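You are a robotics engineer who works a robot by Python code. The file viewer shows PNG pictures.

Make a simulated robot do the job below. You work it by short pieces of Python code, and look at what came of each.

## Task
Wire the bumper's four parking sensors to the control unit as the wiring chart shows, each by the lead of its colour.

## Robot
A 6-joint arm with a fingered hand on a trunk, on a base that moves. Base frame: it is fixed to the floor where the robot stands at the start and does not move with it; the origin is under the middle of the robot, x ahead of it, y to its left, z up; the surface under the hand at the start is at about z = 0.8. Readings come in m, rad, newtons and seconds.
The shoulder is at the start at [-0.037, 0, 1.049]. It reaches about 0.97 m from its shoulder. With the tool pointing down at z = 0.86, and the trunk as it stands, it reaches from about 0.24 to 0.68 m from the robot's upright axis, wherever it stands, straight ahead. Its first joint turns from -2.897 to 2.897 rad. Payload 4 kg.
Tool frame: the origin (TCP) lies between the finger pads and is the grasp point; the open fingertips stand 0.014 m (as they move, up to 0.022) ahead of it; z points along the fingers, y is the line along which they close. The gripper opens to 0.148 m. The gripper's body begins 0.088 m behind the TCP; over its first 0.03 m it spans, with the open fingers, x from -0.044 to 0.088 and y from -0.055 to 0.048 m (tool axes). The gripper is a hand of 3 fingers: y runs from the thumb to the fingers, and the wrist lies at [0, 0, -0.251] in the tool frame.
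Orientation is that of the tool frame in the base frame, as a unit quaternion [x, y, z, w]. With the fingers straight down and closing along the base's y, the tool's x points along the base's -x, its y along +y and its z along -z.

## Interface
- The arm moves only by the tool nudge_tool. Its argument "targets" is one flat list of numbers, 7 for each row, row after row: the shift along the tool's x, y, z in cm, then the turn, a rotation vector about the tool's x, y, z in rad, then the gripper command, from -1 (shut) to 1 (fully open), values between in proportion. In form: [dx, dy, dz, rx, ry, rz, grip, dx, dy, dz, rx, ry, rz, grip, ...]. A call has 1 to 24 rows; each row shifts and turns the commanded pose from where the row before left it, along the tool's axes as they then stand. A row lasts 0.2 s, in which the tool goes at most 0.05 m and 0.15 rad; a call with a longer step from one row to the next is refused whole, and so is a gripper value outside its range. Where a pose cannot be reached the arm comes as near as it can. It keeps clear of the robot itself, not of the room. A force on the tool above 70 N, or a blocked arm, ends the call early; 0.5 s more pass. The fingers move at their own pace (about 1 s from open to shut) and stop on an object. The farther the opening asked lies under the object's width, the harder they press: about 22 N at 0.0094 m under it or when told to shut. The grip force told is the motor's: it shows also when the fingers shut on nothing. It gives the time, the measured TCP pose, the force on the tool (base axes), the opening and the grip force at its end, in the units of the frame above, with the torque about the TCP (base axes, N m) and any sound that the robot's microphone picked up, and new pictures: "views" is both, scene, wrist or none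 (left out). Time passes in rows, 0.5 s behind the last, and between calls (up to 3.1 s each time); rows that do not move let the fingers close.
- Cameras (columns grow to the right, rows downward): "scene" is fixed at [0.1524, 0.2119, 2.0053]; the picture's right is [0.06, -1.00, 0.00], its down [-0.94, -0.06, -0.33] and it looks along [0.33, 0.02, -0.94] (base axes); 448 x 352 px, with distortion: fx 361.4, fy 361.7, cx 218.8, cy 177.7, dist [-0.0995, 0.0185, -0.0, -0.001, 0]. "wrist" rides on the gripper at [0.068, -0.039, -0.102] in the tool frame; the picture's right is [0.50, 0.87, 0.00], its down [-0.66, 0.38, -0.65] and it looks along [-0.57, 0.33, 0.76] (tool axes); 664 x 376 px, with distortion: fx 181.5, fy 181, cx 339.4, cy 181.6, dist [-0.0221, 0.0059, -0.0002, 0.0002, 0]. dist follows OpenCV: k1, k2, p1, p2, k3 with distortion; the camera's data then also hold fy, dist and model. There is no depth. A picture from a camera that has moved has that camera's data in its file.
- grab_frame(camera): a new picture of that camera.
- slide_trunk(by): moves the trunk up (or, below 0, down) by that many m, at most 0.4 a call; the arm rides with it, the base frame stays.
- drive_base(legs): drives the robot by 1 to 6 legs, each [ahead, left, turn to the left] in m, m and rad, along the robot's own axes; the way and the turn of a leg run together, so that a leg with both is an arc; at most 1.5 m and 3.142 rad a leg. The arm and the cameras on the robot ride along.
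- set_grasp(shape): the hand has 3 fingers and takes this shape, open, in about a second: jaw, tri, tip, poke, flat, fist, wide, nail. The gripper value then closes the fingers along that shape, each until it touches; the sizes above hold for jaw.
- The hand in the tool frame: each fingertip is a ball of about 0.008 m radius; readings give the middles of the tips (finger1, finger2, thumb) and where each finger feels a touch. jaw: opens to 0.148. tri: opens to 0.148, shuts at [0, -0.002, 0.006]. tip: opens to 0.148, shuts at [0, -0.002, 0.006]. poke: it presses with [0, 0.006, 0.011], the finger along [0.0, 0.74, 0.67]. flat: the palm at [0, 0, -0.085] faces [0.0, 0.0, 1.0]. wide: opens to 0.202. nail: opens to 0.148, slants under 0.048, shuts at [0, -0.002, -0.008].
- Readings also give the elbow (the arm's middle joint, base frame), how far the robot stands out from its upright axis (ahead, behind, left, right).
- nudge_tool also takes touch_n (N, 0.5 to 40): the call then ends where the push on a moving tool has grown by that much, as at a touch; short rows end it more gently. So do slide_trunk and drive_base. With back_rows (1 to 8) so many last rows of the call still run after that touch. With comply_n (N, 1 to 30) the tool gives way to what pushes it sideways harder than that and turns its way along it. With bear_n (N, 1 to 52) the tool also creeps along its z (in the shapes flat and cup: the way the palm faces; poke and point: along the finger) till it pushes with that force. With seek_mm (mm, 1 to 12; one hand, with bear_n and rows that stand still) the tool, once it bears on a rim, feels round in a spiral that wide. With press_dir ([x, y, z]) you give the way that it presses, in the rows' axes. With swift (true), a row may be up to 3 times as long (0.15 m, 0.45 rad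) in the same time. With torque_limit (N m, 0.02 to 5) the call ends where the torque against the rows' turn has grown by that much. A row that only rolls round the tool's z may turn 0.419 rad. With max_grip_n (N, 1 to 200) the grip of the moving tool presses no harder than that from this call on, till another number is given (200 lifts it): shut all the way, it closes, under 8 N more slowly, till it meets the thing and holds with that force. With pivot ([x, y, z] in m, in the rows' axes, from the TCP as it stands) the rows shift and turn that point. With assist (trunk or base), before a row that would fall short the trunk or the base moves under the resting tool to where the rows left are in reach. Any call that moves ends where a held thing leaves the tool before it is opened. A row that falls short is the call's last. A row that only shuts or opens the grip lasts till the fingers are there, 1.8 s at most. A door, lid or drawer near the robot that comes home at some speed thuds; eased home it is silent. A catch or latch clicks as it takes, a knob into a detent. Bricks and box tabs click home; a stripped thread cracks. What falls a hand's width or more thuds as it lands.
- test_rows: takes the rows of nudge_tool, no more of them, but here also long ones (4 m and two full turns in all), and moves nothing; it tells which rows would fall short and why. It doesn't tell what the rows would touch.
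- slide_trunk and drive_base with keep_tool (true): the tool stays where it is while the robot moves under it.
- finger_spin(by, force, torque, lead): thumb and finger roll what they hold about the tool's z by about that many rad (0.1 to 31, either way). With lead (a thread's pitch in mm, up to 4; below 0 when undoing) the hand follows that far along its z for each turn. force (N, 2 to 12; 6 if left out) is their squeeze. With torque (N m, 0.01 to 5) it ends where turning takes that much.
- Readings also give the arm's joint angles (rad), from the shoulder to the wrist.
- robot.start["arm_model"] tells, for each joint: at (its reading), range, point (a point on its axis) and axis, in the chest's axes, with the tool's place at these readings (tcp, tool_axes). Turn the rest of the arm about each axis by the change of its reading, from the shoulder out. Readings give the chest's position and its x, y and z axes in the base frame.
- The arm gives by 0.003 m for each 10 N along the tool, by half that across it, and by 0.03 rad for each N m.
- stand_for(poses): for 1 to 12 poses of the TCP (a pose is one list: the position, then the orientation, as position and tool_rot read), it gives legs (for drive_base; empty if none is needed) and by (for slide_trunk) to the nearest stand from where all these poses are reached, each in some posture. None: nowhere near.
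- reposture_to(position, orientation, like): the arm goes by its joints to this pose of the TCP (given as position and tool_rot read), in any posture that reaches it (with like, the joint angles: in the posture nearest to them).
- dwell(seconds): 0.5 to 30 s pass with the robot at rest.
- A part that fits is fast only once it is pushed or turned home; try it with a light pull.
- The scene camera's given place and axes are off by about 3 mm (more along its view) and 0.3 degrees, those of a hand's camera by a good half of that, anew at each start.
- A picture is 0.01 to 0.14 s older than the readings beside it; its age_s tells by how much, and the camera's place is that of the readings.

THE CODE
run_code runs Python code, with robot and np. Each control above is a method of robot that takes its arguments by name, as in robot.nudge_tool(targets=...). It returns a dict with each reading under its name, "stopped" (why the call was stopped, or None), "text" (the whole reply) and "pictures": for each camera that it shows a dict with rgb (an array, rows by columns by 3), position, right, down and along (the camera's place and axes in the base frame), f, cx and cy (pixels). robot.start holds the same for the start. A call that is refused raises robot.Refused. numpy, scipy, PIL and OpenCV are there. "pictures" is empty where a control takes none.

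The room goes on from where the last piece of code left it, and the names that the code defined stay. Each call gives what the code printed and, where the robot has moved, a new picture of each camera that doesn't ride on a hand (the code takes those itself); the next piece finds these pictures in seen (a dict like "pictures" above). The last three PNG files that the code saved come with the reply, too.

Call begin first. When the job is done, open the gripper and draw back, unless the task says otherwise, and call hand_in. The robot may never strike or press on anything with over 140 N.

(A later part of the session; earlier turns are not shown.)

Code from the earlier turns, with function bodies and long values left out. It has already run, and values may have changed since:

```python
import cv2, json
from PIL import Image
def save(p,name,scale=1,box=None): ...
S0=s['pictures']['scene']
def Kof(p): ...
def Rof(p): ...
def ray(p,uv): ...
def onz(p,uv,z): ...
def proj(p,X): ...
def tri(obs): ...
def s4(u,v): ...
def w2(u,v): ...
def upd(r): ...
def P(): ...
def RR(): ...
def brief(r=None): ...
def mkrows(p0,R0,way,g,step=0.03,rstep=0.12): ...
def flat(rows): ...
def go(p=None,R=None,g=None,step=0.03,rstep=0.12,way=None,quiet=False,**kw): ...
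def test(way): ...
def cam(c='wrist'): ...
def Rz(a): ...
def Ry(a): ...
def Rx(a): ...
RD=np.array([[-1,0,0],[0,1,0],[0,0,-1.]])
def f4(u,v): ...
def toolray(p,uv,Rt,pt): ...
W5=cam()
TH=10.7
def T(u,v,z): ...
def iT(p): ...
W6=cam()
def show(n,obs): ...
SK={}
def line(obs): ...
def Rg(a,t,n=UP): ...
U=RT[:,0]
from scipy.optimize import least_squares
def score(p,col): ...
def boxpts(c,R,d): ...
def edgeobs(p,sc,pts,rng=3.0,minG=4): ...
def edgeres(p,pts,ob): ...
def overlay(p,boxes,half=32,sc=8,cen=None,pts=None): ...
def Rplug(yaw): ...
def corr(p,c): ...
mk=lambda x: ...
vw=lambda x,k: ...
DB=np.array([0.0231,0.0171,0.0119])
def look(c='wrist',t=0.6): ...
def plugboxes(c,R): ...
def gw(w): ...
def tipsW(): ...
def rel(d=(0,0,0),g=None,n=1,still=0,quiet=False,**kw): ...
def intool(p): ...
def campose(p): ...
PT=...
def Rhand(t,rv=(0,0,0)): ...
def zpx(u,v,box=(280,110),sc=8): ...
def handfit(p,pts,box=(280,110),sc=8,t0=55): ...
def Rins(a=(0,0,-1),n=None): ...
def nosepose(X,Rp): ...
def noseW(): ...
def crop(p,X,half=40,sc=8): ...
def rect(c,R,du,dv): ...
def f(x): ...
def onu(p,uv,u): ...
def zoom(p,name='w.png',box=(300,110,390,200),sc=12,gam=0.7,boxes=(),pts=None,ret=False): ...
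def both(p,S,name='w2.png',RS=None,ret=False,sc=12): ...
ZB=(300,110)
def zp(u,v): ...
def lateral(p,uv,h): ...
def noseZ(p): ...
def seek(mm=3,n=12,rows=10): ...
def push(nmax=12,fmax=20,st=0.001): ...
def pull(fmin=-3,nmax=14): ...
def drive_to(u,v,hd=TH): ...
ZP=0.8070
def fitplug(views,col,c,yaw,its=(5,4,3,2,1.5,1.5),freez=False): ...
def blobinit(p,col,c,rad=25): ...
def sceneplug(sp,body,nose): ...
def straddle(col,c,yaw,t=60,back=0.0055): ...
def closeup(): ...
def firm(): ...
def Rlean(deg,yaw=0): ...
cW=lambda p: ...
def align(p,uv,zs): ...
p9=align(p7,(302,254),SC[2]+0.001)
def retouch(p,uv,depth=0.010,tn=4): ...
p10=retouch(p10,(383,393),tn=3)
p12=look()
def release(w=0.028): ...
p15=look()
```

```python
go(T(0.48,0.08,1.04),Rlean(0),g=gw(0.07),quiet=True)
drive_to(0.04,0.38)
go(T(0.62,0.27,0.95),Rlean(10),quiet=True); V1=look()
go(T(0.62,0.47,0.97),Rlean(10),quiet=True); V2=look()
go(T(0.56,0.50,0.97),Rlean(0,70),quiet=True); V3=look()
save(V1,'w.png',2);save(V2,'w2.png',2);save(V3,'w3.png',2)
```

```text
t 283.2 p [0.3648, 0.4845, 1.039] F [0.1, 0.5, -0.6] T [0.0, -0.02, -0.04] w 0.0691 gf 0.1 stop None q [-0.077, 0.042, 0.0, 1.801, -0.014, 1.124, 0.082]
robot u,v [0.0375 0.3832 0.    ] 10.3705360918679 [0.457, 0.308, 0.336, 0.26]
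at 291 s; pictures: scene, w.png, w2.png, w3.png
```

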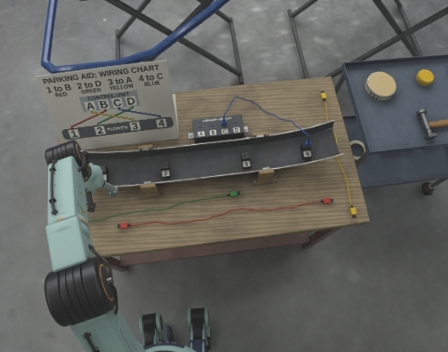

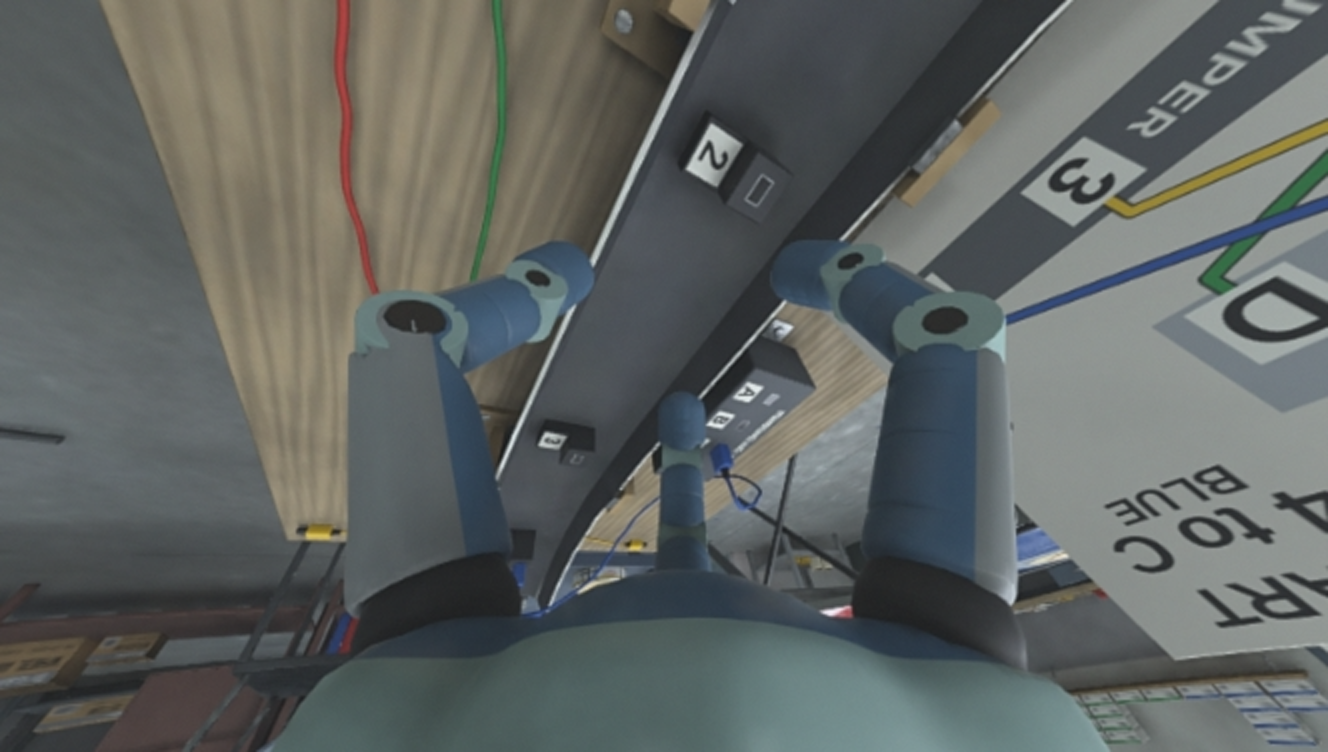

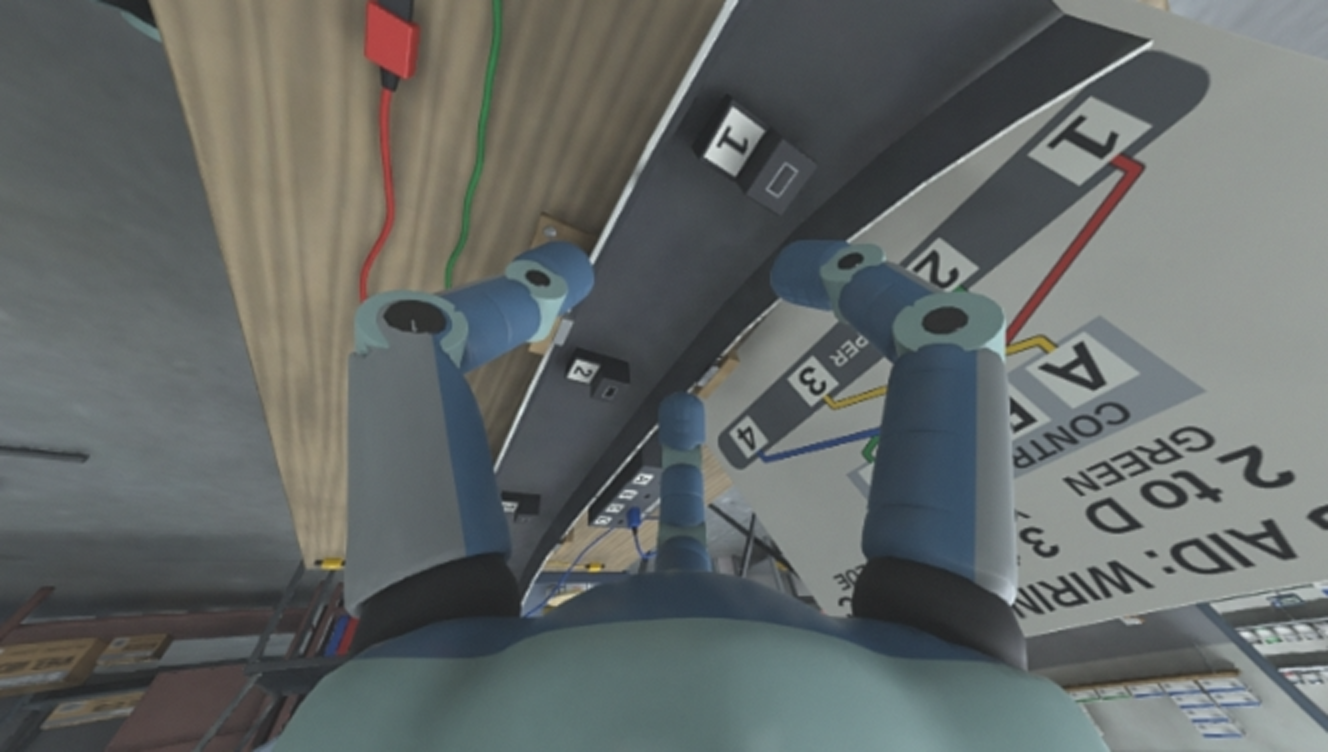

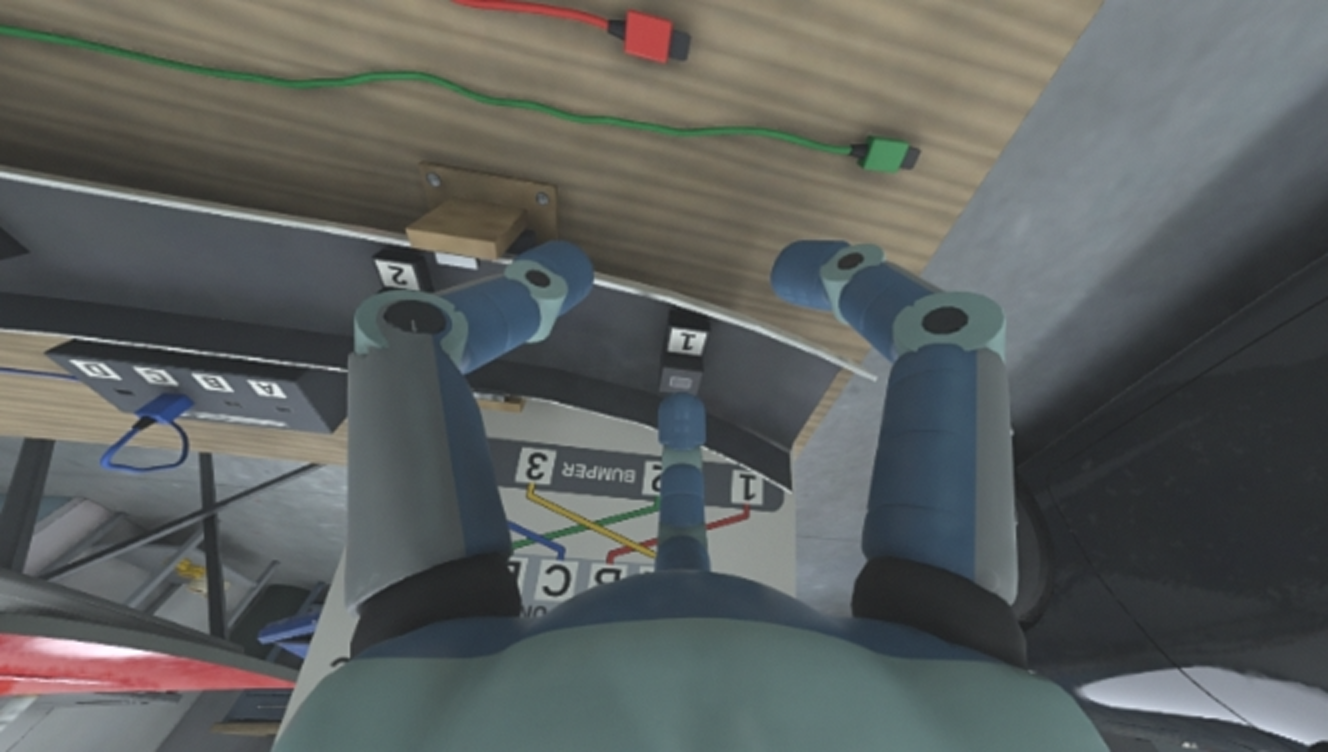

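```python
SK['1']=show('1',[(V2,w2(782,179)),(V3,w2(681,382)),(S0,s4(287,476))])
SK['2']=show('2',[(V1,w2(760,190)),(V2,w2(609,392)),(cW(W6),w2(1025,286)),(cW(W5),w2(686,385))])
for uv in [(200,205),(400,243),(620,283),(720,312),(800,343),(876,378)]: print('rim',onu(V3,w2(*uv),0.598))
cg=onz(V3,w2(886,154),ZP);cr=onz(V3,w2(648,37),ZP)
cg,yg=fitplug([V3],'green',cg,100);cr,yr=fitplug([V3,V2],'red',cr,100)
Image.fromarray(np.hstack([overlay(V3,plugboxes(cg,Rplug(yg)),half=30,sc=8),overlay(V3,plugboxes(cr,Rplug(yr)),half=30,sc=8)])).save('w.png')
for uv in [(430,76),(580,118),(660,130),(760,133)]: print('green cord',iT(onz(V3,w2(*uv),0.802)))
```

```text
1 [0.6619 0.5181 0.8833] [[np.float64(-0.5), np.float64(0.2)], [np.float64(-0.7), np.float64(-0.6)], [np.float64(-0.5), np.float64(-0.2)]]
2 [0.6618 0.3086 0.8554] [[np.float64(0.1), np.float64(0.6)], [np.float64(1.3), np.float64(0.5)], [np.float64(0.3), np.float64(-1.2)], [np.float64(0.7), np.float64(-0.2)]]
rim [0.598  0.2216 0.8545]
rim [0.598  0.3364 0.8626]
rim [0.598  0.4693 0.8702]
rim [0.598  0.5315 0.8863]
rim [0.598  0.5774 0.9066]
rim [0.598  0.6154 0.9291]
plug [0.5103 0.6246 0.807 ] yaw(table) 93.0 n 48 rms 0.13
plug [0.4795 0.4679 0.807 ] yaw(table) 87.9 n 153 rms 0.63
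green cord [0.5191 0.3432 0.802 ]
green cord [0.5254 0.4307 0.802 ]
green cord [0.5233 0.4808 0.802 ]
green cord [0.5137 0.5439 0.802 ]
at 291 s; pictures: w.png
```

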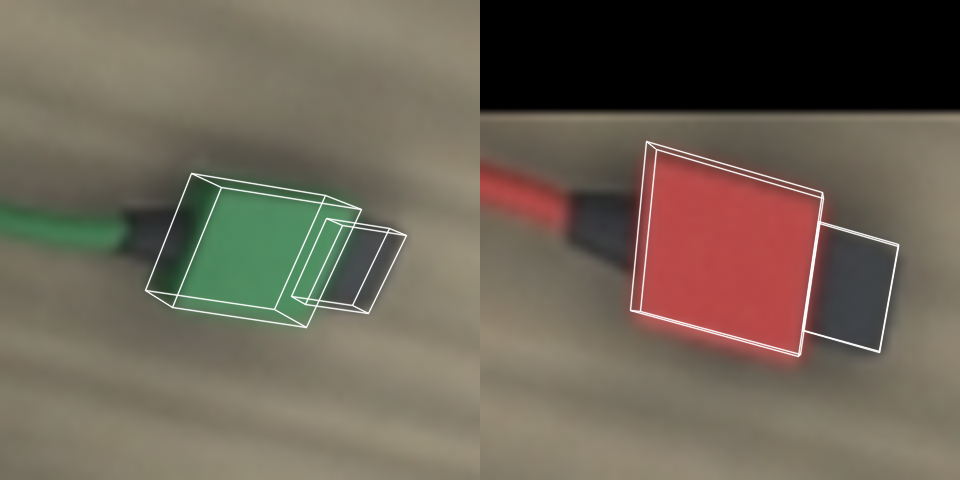

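```python
def topgrab(col,c,yaw,side=-90):
    # tool y along the plug's width; side=-90: thumb on the plug's left (+y)
    R=Rz(yaw+side-90)@RD
    off=R@np.array([0,0.0035,0])
    w=[(c+off+[0,0,0.06],R),(c+off+[0,0,0.01],R)];s=test(w)
    if not s.startswith('every'): print(s); return None
    go(*w[0],g=gw(0.05),quiet=True)
    p=look(); c=blobinit(p,col,c); c,yaw=fitplug([p],col,c,yaw); R=Rz(yaw+side-90)@RD; off=R@np.array([0,0.0035,0])
    go(c+off+[0,0,0.022],R,g=gw(0.042),step=0.01,quiet=True,touch_n=5)
    p=look(); c,yaw=fitplug([p],col,c,yaw,its=(2,2,1.5)); cp,cR=campose(p); d=c+off-cp; d[2]=0; rel(d,quiet=True)
    rel([0,0,-0.018],n=12,touch_n=3,quiet=True); print(tipsW()[:,2])
    rel([0,0,0.0008],quiet=True)
    rel(g=gw(0.016),still=4,max_grip_n=7)
    p=look(); zoom(p,box=(280,100,400,220),sc=8); return c,yaw
go(T(0.50,0.58,1.0),Rlean(0,0),quiet=True)
res=topgrab('green',cg,yg)
```

```text
plug [0.5093 0.6244 0.807 ] yaw(table) 94.8 n 65 rms 0.27
plug [0.5096 0.625  0.807 ] yaw(table) 94.7 n 66 rms 0.25
[0.8098 0.8097 0.809 ]
t 303.9 p [0.3874, 0.7105, 0.8157] F [-0.2, 0.0, 0.6] T [-0.01, -0.03, -0.01] w 0.0246 gf 7.2 stop None q [-0.461, 0.632, 0.0, 1.566, -0.11, 0.78, 0.445]
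   > mean force: [0.2, 0.07, -0.12]
   > touch: [[0.0127, 0.0054, 0.0055], [-0.0117, 0.0045, 0.0048], [0.0, -0.0131, 0.0047]]
   > joints allow a turn about the tool's z of: [2.443, -3.316]
   tips [[0.0158, 0.01, 0.0047], [-0.0161, 0.0098, 0.0051], [-0.001, -0.0188, 0.0052]]
at 305 s; pictures: scene, w.png
```

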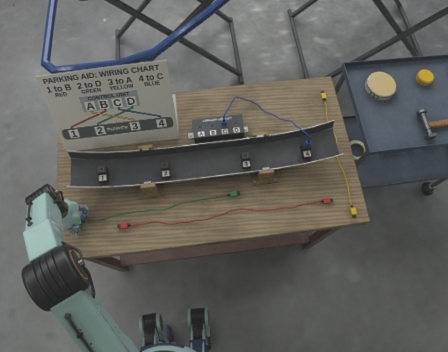

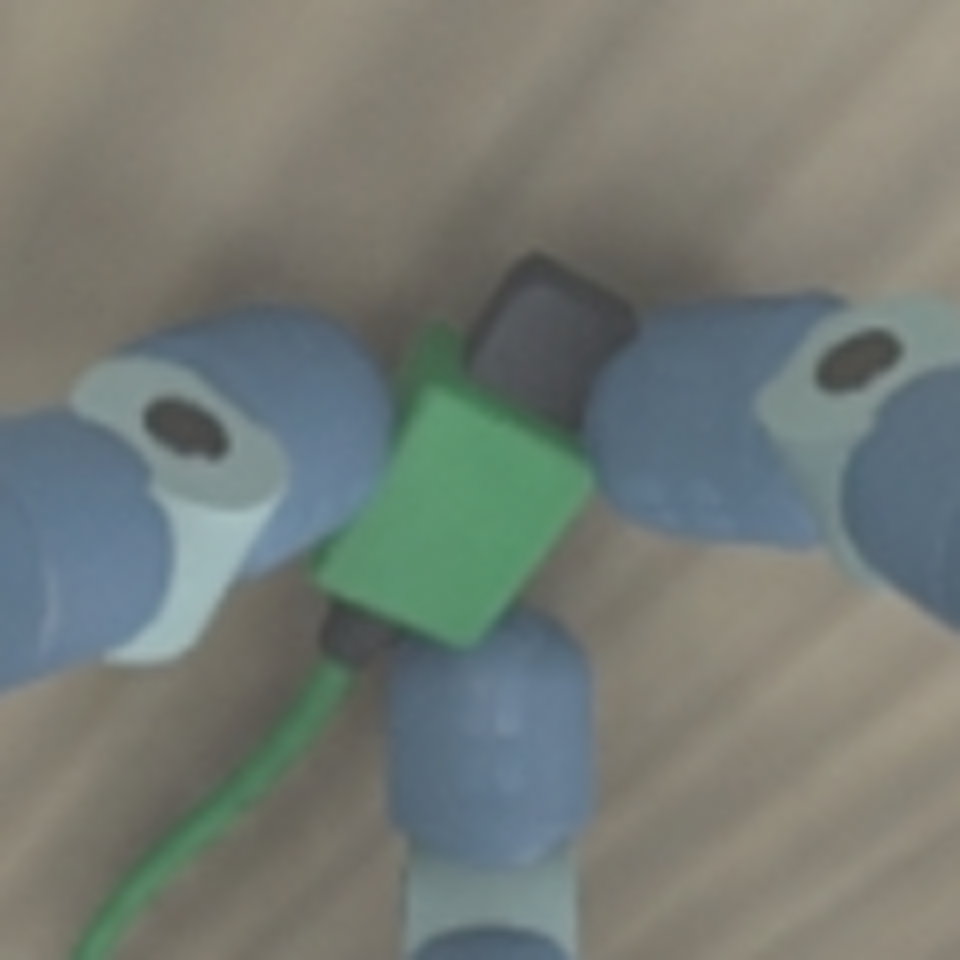

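```python
def topput(d,dyaw=0,lift=0.003):
    rel([0,0,lift],quiet=True)
    go(P()+d,Rz(dyaw)@RR(),step=0.008,rstep=0.06,quiet=True)
    rel([0,0,-lift-0.004],n=6,touch_n=2.5,quiet=True)
    rel([0,0,0.0005],g=gw(0.05),still=3,quiet=True)
    rel([0,0,0.05],n=3,quiet=True)
cg,yg=res
topput(-0.042*U,-6)
cg=cg-0.042*U; yg-=6
a=Rplug(yg)[:,0]
go(cg+[0,0,0.05]-0.008*a,Rg(a,35),g=gw(0.06),quiet=True)
p=look(); cg=blobinit(p,'green',cg); cg,yg=fitplug([p],'green',cg,yg); save(p,'w2.png',2)
res=straddle('green',cg,yg)
```

```text
plug [0.4641 0.6261 0.807 ] yaw(table) 90.9 n 81 rms 0.33
plug [0.4648 0.6297 0.807 ] yaw(table) 90.3 n 31 rms 0.25
plug [0.4655 0.6313 0.807 ] yaw(table) 90.7 n 32 rms 0.35
correction [  1.0759   0.4657 -15.4569]
t 322.5 p [0.3407, 0.7001, 0.8219] F [1.0, 1.1, 2.9] T [0.02, 0.03, 0.0] w 0.0343 gf 0.0 stop None q [-0.061, 0.7, 0.0, 1.92, 1.419, 1.058, 0.394]
   > mean force: [-0.14, -0.58, 3.13]
   > touch: [[0.0239, 0.0185, 0.0112], [-0.0238, 0.0199, 0.011], -]
[0.8082 0.8083 0.8412]
plug [0.4634 0.6319 0.807 ] yaw(table) 94.4 n 49 rms 0.46
tips in plug frame [[ -9.6 -21.5   1.8]
 [ -6.6  21.    1.8]
 [  9.   -1.8  34.7]]
at 323 s; pictures: scene, w2.png, w.png
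```

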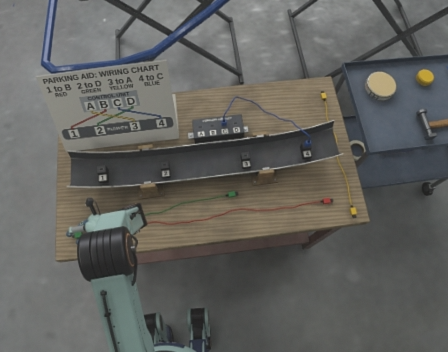

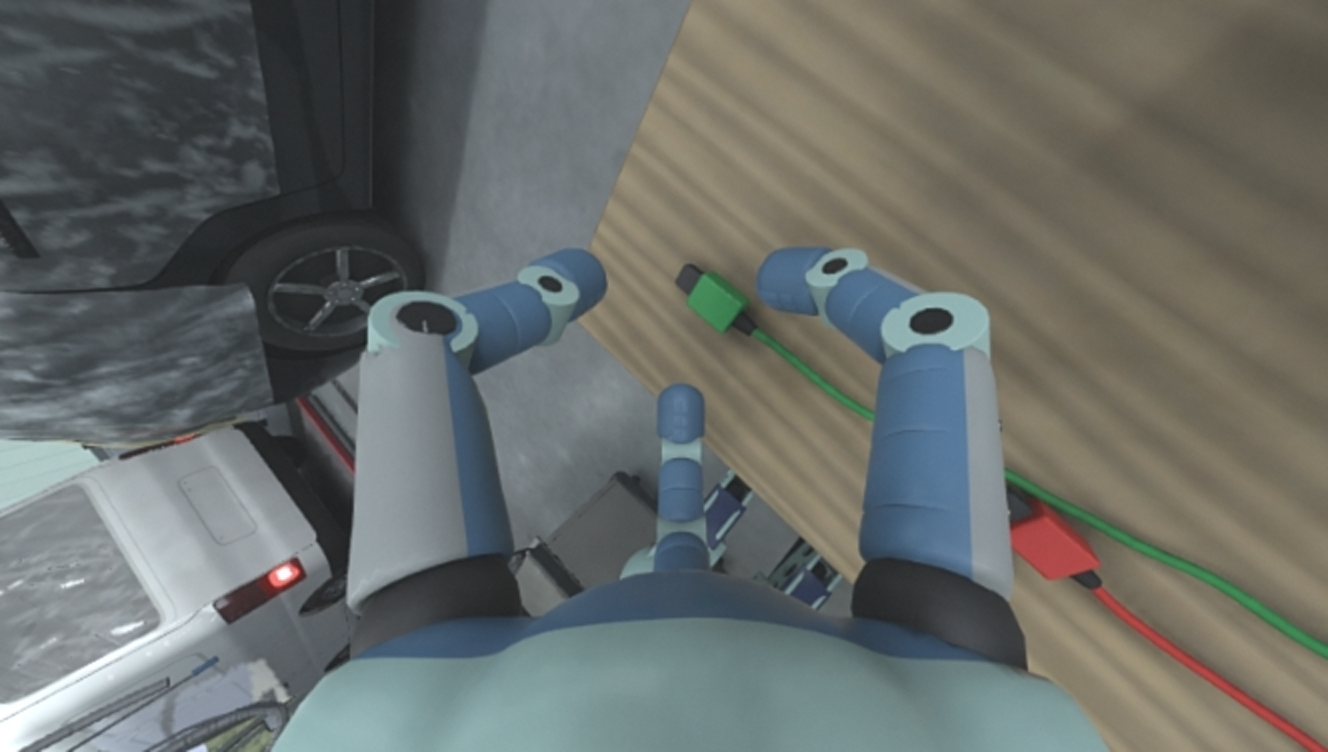

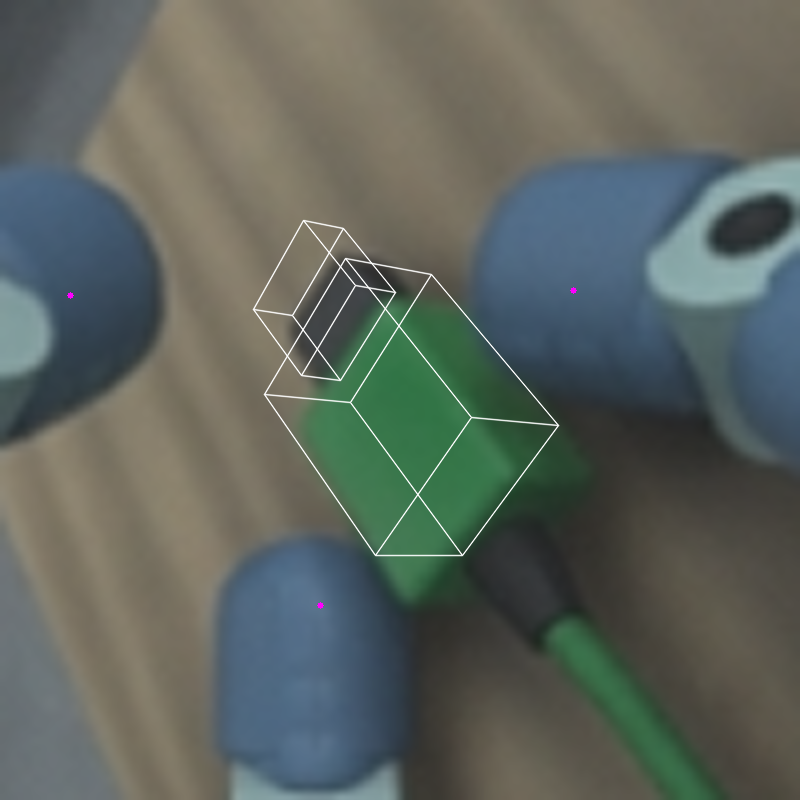

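```python
TH_={'blue':32,'red':45,'green':16,'yellow':85}
def coarse(p,col,c,yaw,rng=0.012):
    s=score(p,col); uv=proj(p,c)[0].astype(int); x0,y0=uv-60
    m=cv2.copyMakeBorder((s>TH_[col]).astype(np.float32)*2-1,100,100,100,100,0)[y0+100:y0+220,x0+100:x0+220]
    best=(-1e9,c)
    for dx in np.arange(-rng,rng+1e-6,0.001):
        for dy in np.arange(-rng,rng+1e-6,0.001):
            cc=c+[dx,dy,0];q=proj(p,boxpts(cc,Rplug(yaw),DB))-[x0,y0]
            k=np.zeros((120,120),np.uint8);cv2.fillConvexPoly(k,np.round(cv2.convexHull(q.astype(np.float32))[:,0]*16).astype(np.int32),1,8,4)
            v=m[k>0].sum()
            if v>best[0]: best=(v,cc)
    return best[1]
_fit=fitplug
def fitplug(views,col,c,yaw,its=(3,2,2,1.5,1.5),freez=False):
    c=coarse(views[0],col,np.array(c),yaw); return _fit(views,col,c,yaw,its,freez)
def recenter(col,c,yaw,back=0.0065):
    p=look(); c,yaw=fitplug([p],col,c,yaw); cp,cR=campose(p)
    tp=(cp+p['tips']@cR.T-c)@Rplug(yaw); print('tips in plug frame',np.round(tp*1000,1))
    Image.fromarray(overlay(p,plugboxes(c,Rplug(yaw)),half=50,sc=8,pts=cp+p['tips']@cR.T)).save('w.png')
    m=tp[:2].mean(0); d=Rplug(yaw)@np.array([-back-m[0],-m[1],0]); return c,yaw,d
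cg,yg,d=recenter('green',res[0],90.7+TH); print(iT(d))
rel([0,0,0.003],quiet=True); rel(d,n=2,still=1,quiet=True); rel([0,0,-0.006],n=6,touch_n=3)
cg,yg,d=recenter('green',cg,yg)
```

```text
plug [0.464  0.6254 0.807 ] yaw(table) 92.3 n 87 rms 0.35
tips in plug frame [[ -3.6 -21.3   2.8]
 [ -0.6  21.    1.9]
 [ 15.8  -1.2  34.8]]
[ 0.     -0.0044  0.    ]
t 326.2 p [0.3407, 0.6974, 0.8219] F [0.2, 0.9, 2.0] T [-0.04, 0.02, 0.01] w 0.0347 gf 0.0 stop stopped in row 5: the force on the tool changed by as much as was asked; the commanded pose now lies on the row's line, as far along as the tool got q [-0.054, 0.698, 0.0, 1.922, 1.412, 1.061, 0.393]
   > touch: [[0.0239, 0.0191, 0.0108], [-0.0346, 0.0278, -0.0048], -]
   > joints allow a turn about the tool's z of: [2.618, -3.316]
   > stopped in row 5: the force on the tool changed by as much as was asked; the commanded pose now lies on the row's line, as far along as the tool got
   tips [[0.0211, 0.0125, 0.0047], [-0.0213, 0.0121, 0.0041], [0.0006, -0.025, 0.0049]]
plug [0.464  0.6252 0.807 ] yaw(table) 92.0 n 76 rms 0.24
tips in plug frame [[ -7.7 -20.7   2. ]
 [ -5.2  21.9   1. ]
 [ 11.7  -0.7  34.4]]
at 327 s; pictures: scene, w.png
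```

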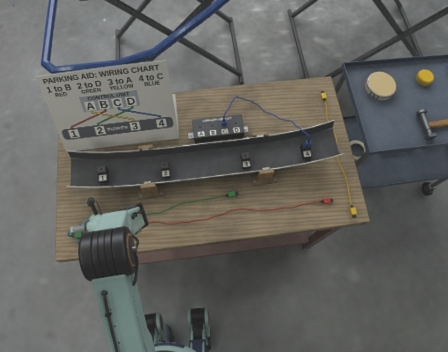

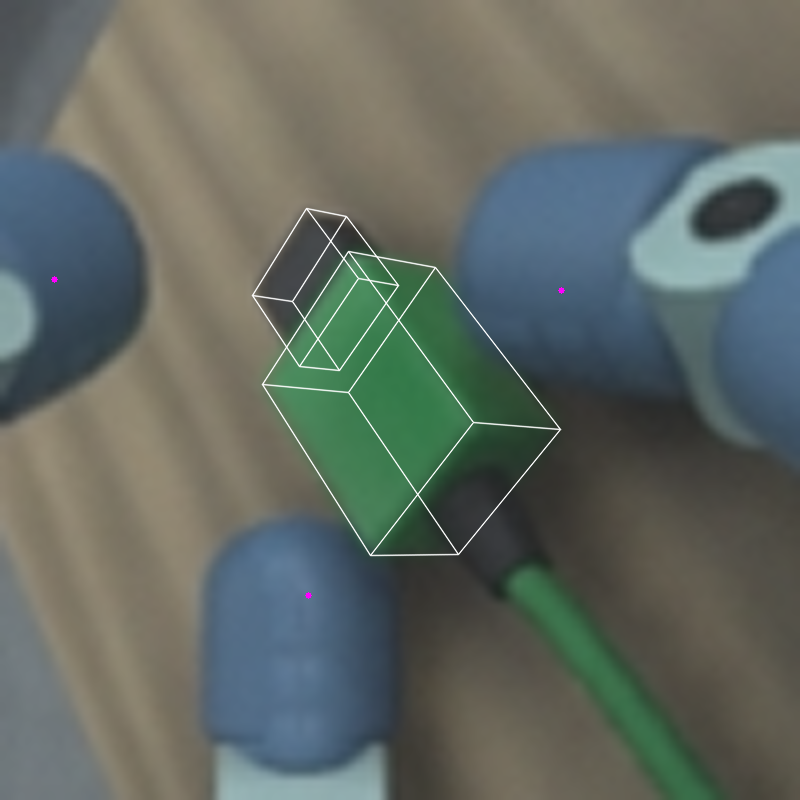

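```python
pa=closeup()
rel(g=gw(0.009),n=1,still=4,max_grip_n=15,quiet=True)
pb_=firm(); zoom(pb_)
```

```text
t 328.0 p [0.3422, 0.6973, 0.8211] F [-0.3, -0.8, 3.3] T [0.0, -0.01, -0.01] w 0.0236 gf 0.0 stop None q [-0.052, 0.702, 0.0, 1.922, 1.414, 1.061, 0.389]
   > mean force: [0.09, -0.13, 0.42]
   > touch: [[0.0209, 0.0164, 0.0116], [-0.0212, 0.0167, 0.011], -]
   > joints allow a turn about the tool's z of: [2.618, -3.316]
   tips [[0.0177, 0.0104, 0.0062], [-0.0184, 0.01, 0.0061], [0.0003, -0.0196, 0.0064]]
t 329.6 p [0.3416, 0.6961, 0.8186] F [-0.7, -0.4, 2.6] T [0.01, -0.03, 0.02] w 0.0152 gf 0.1 stop stopped in row 5: the held thing left the tool; the commanded pose is now the measured one q [-0.052, 0.705, 0.0, 1.92, 1.414, 1.061, 0.387]
   > mean force: [0.47, 0.27, 0.02]
   > touch: [[0.0146, 0.0123, 0.0086], [-0.0137, 0.0112, 0.0091], -]
   > joints allow a turn about the tool's z of: [2.618, -3.316]
   > stopped in row 5: the held thing left the tool; the commanded pose is now the measured one
   tips [[0.0159, 0.008, 0.0069], [-0.0158, 0.0076, 0.0069], [0.0008, -0.0164, 0.0061]]
t 337.8 p [0.3414, 0.6968, 0.8263] F [0.4, -0.3, 0.4] T [0.01, -0.02, -0.02] w 0.0141 gf 14.8 stop None q [-0.054, 0.688, 0.0, 1.925, 1.408, 1.061, 0.401]
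   > mean force: [-0.07, -0.23, -0.09]
   > touch: [[0.0083, 0.005, 0.0052], [-0.009, 0.0036, 0.0057], [-0.0001, -0.0004, 0.0049]]
[[ 0.0142  0.0043  0.0047]
 [-0.014   0.0039  0.0051]
 [ 0.0004 -0.0064  0.0022]]
at 338 s; pictures: scene, w.png
```

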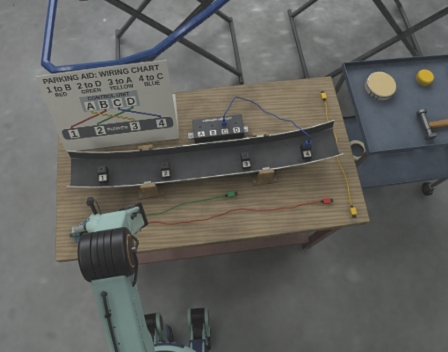

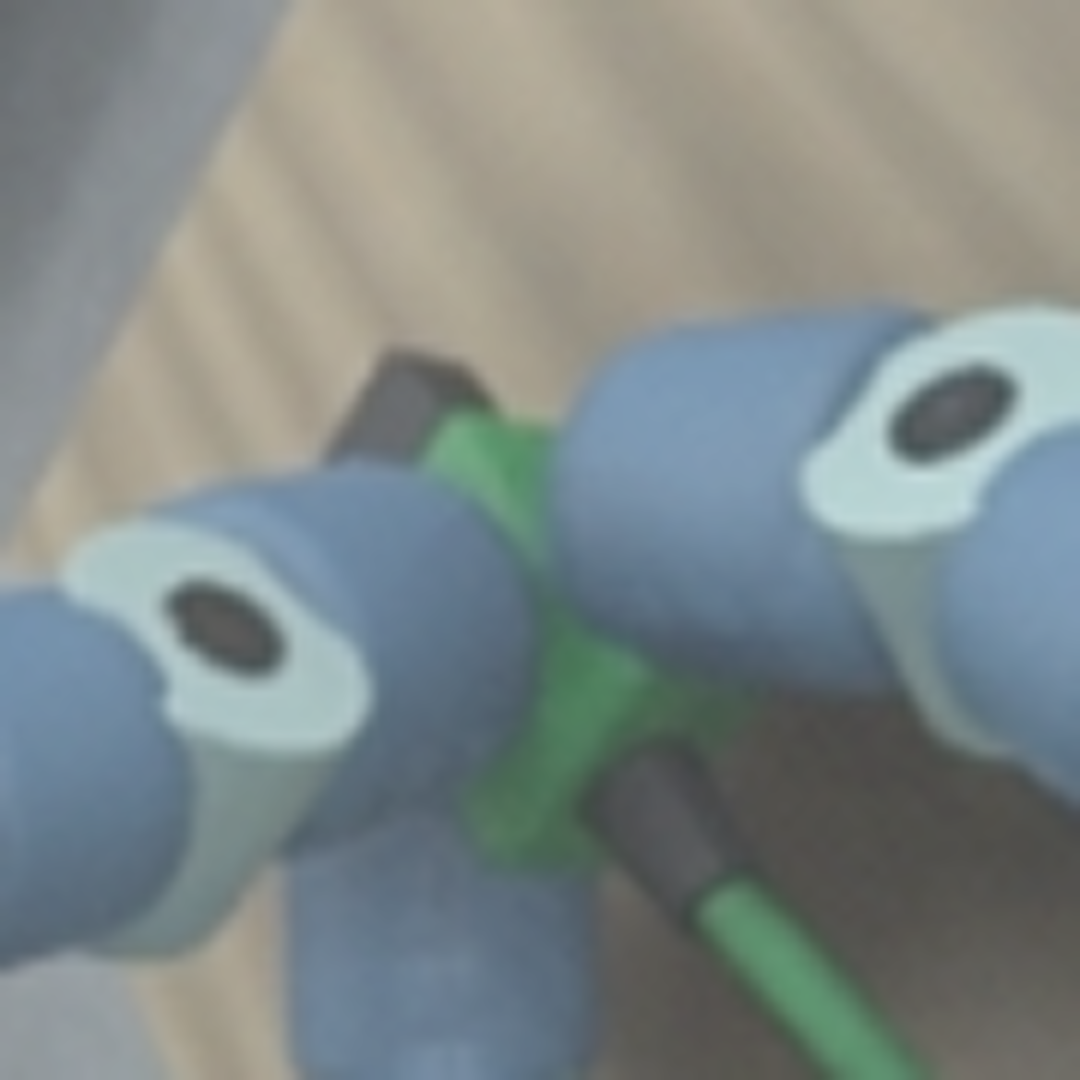

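```python
def handfit(p,pts,box=ZB,sc=12,t0=58):
    q=intool(p);X=np.array([PT[k] for k in pts]);uv=np.array([zpx(*pts[k],box,sc) for k in pts]);xm=p['tips'][:2,0].mean()
    sg=np.array([[1.5 if k=='rbn' else .8 if k in('rtf','rtn','boot') else .5]*2 for k in pts])
    def f(x):
        R=Rhand(x[3],(x[4],0,x[5]))
        return np.r_[((proj(q,x[:3]+X@R.T)-uv)/sg).ravel(),(x[0]-xm*.5)/0.0003,x[4]/0.03,x[5]/0.03,(x[3]-t0)/4]
    r=least_squares(f,[0,0.003,0.008,t0,0,0],x_scale=[1e-3]*3+[1,.02,.02]);x=r.x
    R=Rhand(x[3],(x[4],0,x[5]))
    print('center',x[:3]*1000,'t',x[3],'roll,yaw deg',np.degrees(x[4:]),'res',np.round(r.fun,1))
    print('pinch in plug',np.round(R.T@(p['tips'][:2].mean(0)-x[:3])*1000,1),'thumb',np.round(R.T@(p['tips'][2]-x[:3])*1000,1))
    return x[:3],R
HC,HRm=handfit(pb_,{'rtf':(497,868),'rtn':(640,675),'rbn':(765,692),'ftn':(455,405),'ntn':(392,345),'nbn':(462,358),'boot':(720,900)})
a=Rplug(yg)[:,0]
w=[(T(0.46,0.59,0.90),Rg(a,45)),(T(0.48,0.50,1.02),Rlean(0,-60)),(T(0.60,0.36,1.10),Rlean(15,-10)),nosepose(SK['2']+[0,0,0.08],Rins()),nosepose(SK['2']+[0,0,0.03],Rins())]
print(test(w))
go(way=w,step=0.02,rstep=0.1)
go(*nosepose(SK['2']+[0,0,0.014],Rins()),step=0.006)
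p7=look(); print(noseZ(p7)); zoom(p7); save(p7,'w2.png',2)
```

```text
center [-0.017   3.4938  9.4746] t 59.39893838526075 roll,yaw deg [-0.0499  1.5333] res [-0.6  1.   0.3 -0.4  1.  -0.6  0.   0.6  0.6 -0.4 -0.5 -0.5 -0.3 -0.1
 -0.2 -0.   0.9  0.3]
pinch in plug [-4.2 -0.   1.8] thumb [-1.2 -0.4 12.2]
every row is in reach
fingertips at the last pose, as now bent (base frame): [[0.589, 0.439, 0.912], [0.594, 0.412, 0.911], [0.581, 0.424, 0.909]]
t 346.3 p [0.5854, 0.4249, 0.9143] F [0.4, -0.2, -0.3] T [-0.01, 0.0, 0.01] w 0.0143 gf 15.3 stop None q [0.147, 0.435, 0.0, 1.696, 0.374, 0.321, -0.457]
   > touch: [[0.0086, 0.0046, 0.005], [-0.0095, 0.0035, 0.0054], [0.0007, -0.0011, 0.0062]]
   > joints allow a turn about the tool's z of: [3.491, -2.443]
   err mm [0.  0.4 0. ] deg [-0.25 -0.12 -0.21]
t 347.2 p [0.587, 0.4251, 0.897] F [0.0, -0.2, 0.2] T [0.0, -0.01, -0.01] w 0.0143 gf 15.0 stop None q [0.152, 0.464, 0.0, 1.698, 0.457, 0.3, -0.546]
   > touch: [[0.0086, 0.0047, 0.0041], [-0.0084, 0.0034, 0.0054], [-0.0003, -0.0011, 0.0062]]
   > joints allow a turn about the tool's z of: [3.491, -2.443]
   err mm [ 1.6  0.6 -1.3] deg [ 0.29 -0.08  0.28]
[0.8696 0.8685]
at 348 s; pictures: scene, w.png, w2.png
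```

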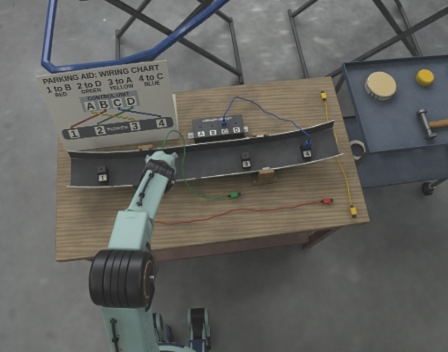

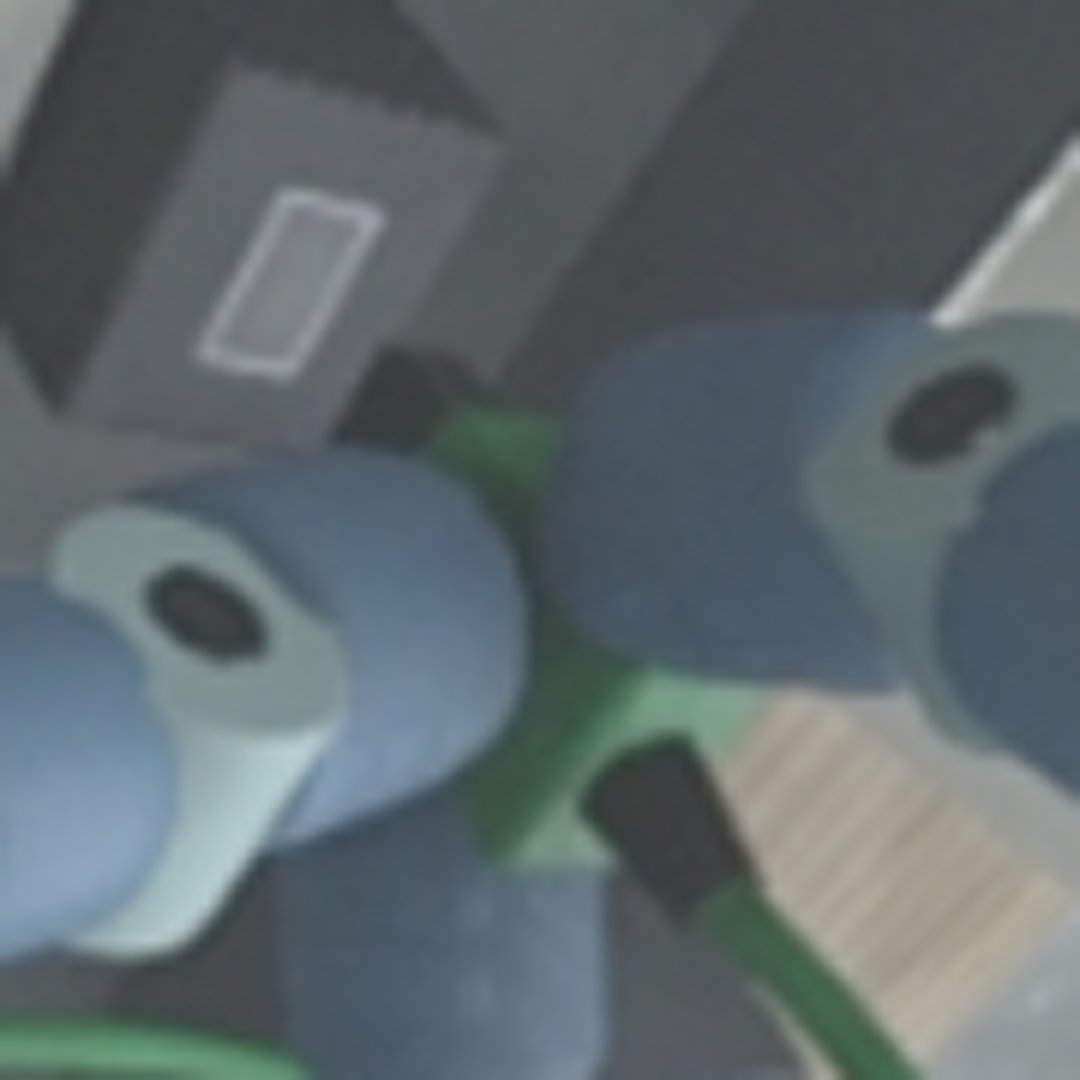

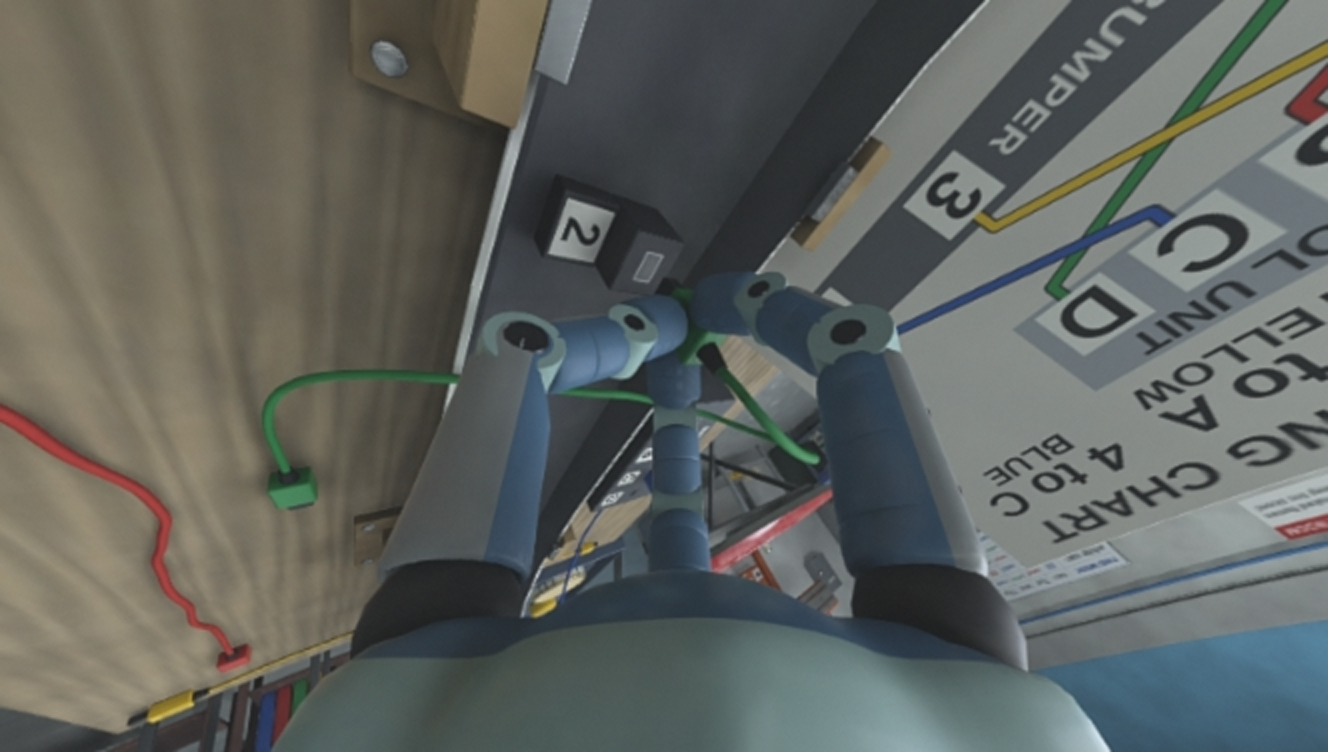

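```python
HC,HRm=handfit(p7,{'rtf':(492,872),'rtn':(640,675),'rbn':(770,690),'ftn':(453,405),'ntn':(387,345),'nbn':(457,358),'boot':(722,900)})
p9=align(p7,(291,284),SK['2'][2])
```

```text
center [0.0073 3.2997 9.2353] t 58.921179318072696 roll,yaw deg [0.2154 1.6177] res [-0.2  0.8  0.2 -0.3  0.6 -0.5 -0.1  0.7  0.7 -0.4 -0.4 -0.5 -0.4 -0.
 -0.1  0.1  0.9  0.2]
pinch in plug [-4.1  0.   1.6] thumb [-1.1 -0.3 12.7]
h 0.013770722760316989 lateral [-0.9272  0.7129  0.    ] turn [-0.3499 -0.1626 -0.0816]
t 352.0 p [0.5836, 0.4244, 0.8812] F [-0.6, -1.4, 0.7] T [-0.05, -0.01, 0.02] w 0.0148 gf 14.5 stop None q [0.15, 0.487, 0.0, 1.712, 0.513, 0.265, -0.602]
   > mean force: [-0.28, -0.72, 0.83]
   > touch: [[0.0095, 0.0036, 0.0043], [-0.009, 0.0041, 0.0048], [-0.0012, -0.0011, 0.0059]]
[0.8526 0.8524]
at 352 s; pictures: scene, w.png
```

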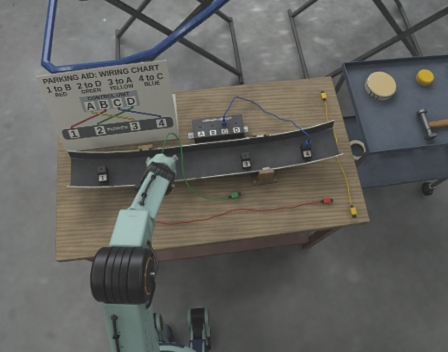

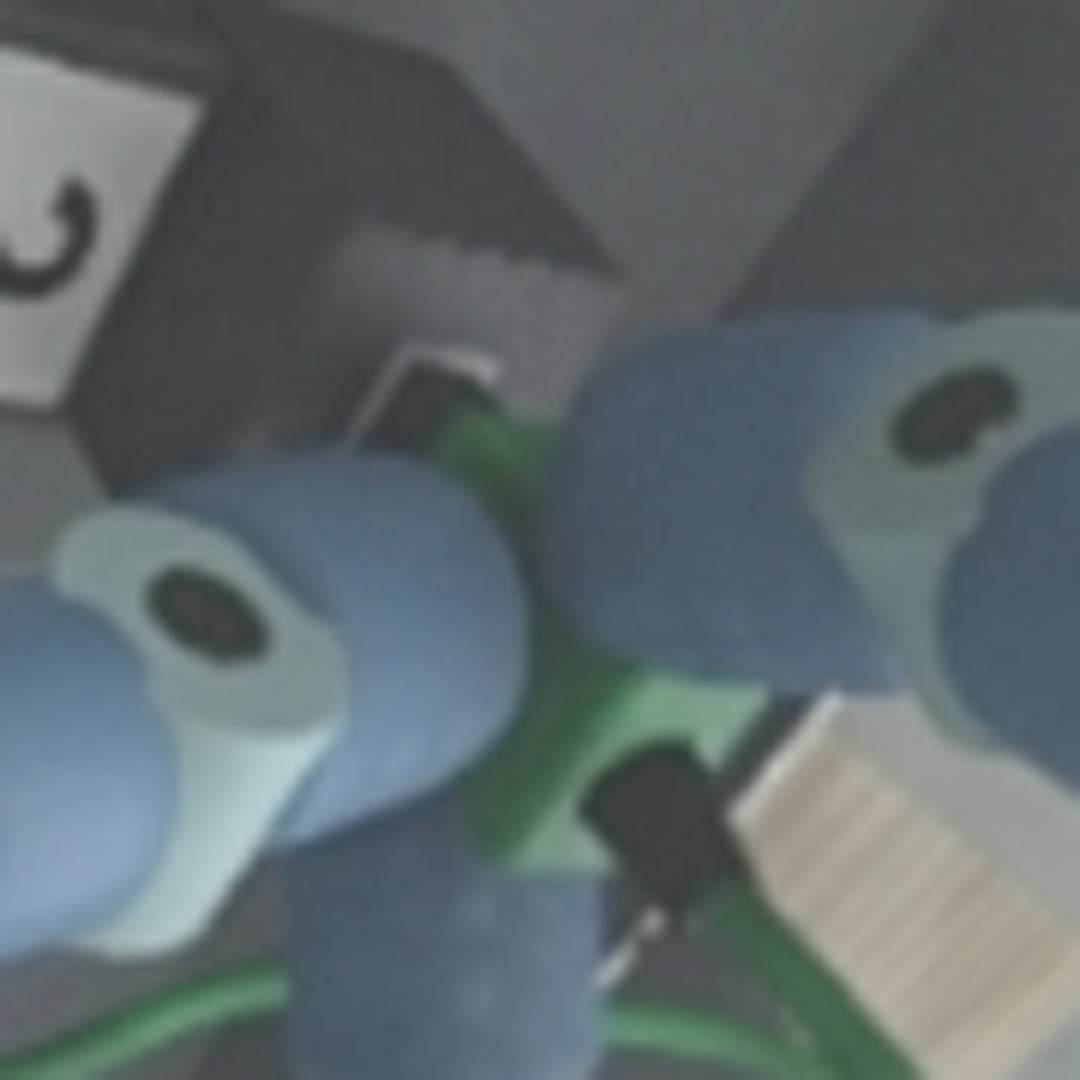

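```python
r=seek(2,12)
if 'snap' not in r['text']: push(14,15)
p12=look(); brief(); print(noseZ(p12)); zoom(p12)
```

```text
t 368.7 p [0.5828, 0.4246, 0.8743] F [-0.8, -1.9, 8.2] T [0.0, -0.04, -0.03] w 0.0148 gf 14.8 stop None q [0.161, 0.492, 0.0, 1.752, 0.796, 0.216, -0.894]
   > mean force: [-0.12, -0.04, 6.01]
   > touch: [[0.0094, 0.0062, 0.0052], [-0.0094, 0.0044, 0.0056], [0.0003, 0.0006, 0.0047]]
   > joints allow a turn about the tool's z of: [3.84, -2.094]
   > the tool went since the first touch: [-0.0016, -0.001, -0.0052]
[660.1 309.7 845.8] [[0.0136, 0.0056, 0.0047], [-0.0134, 0.0058, 0.0048], [-0.0004, -0.0047, 0.0012]]
[661.2 309.4 846.9] [-0.96 -0.96  9.16] [-0.01, -0.06, -0.01] [[14.4, 4.8, 3.7], [-14.1, 4.5, 5.0], [0.4, -4.5, 1.0]] None []
[661.1 308.9 846.6] [-0.08  0.25 10.23] [0.01, -0.1, -0.01] [[14.4, 4.8, 3.7], [-14.1, 4.5, 5.0], [0.4, -4.5, 1.0]] None []
[659.1 308.9 843.7] [-0.43 -0.72  9.59] [0.0, -0.08, 0.01] [[14.1, 4.5, 5.4], [-14.1, 5.9, 5.0], [0.4, -4.5, 1.0]] None ['heard: snap']
t 372.0 p [0.5818, 0.4237, 0.872] F [-0.8, -1.1, 9.2] T [0.01, -0.09, -0.01] w 0.0144 gf 15.0 stop None q [0.161, 0.496, 0.0, 1.756, 0.824, 0.211, -0.922]
   > mean force: [-0.24, -1.05, 9.38]
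   > touch: [[0.0086, 0.0051, 0.0049], [-0.0095, 0.0046, 0.0048], [-0.0002, 0.0027, 0.0039]]
[0.8439 0.8436]
at 372 s; pictures: scene, w.png
```

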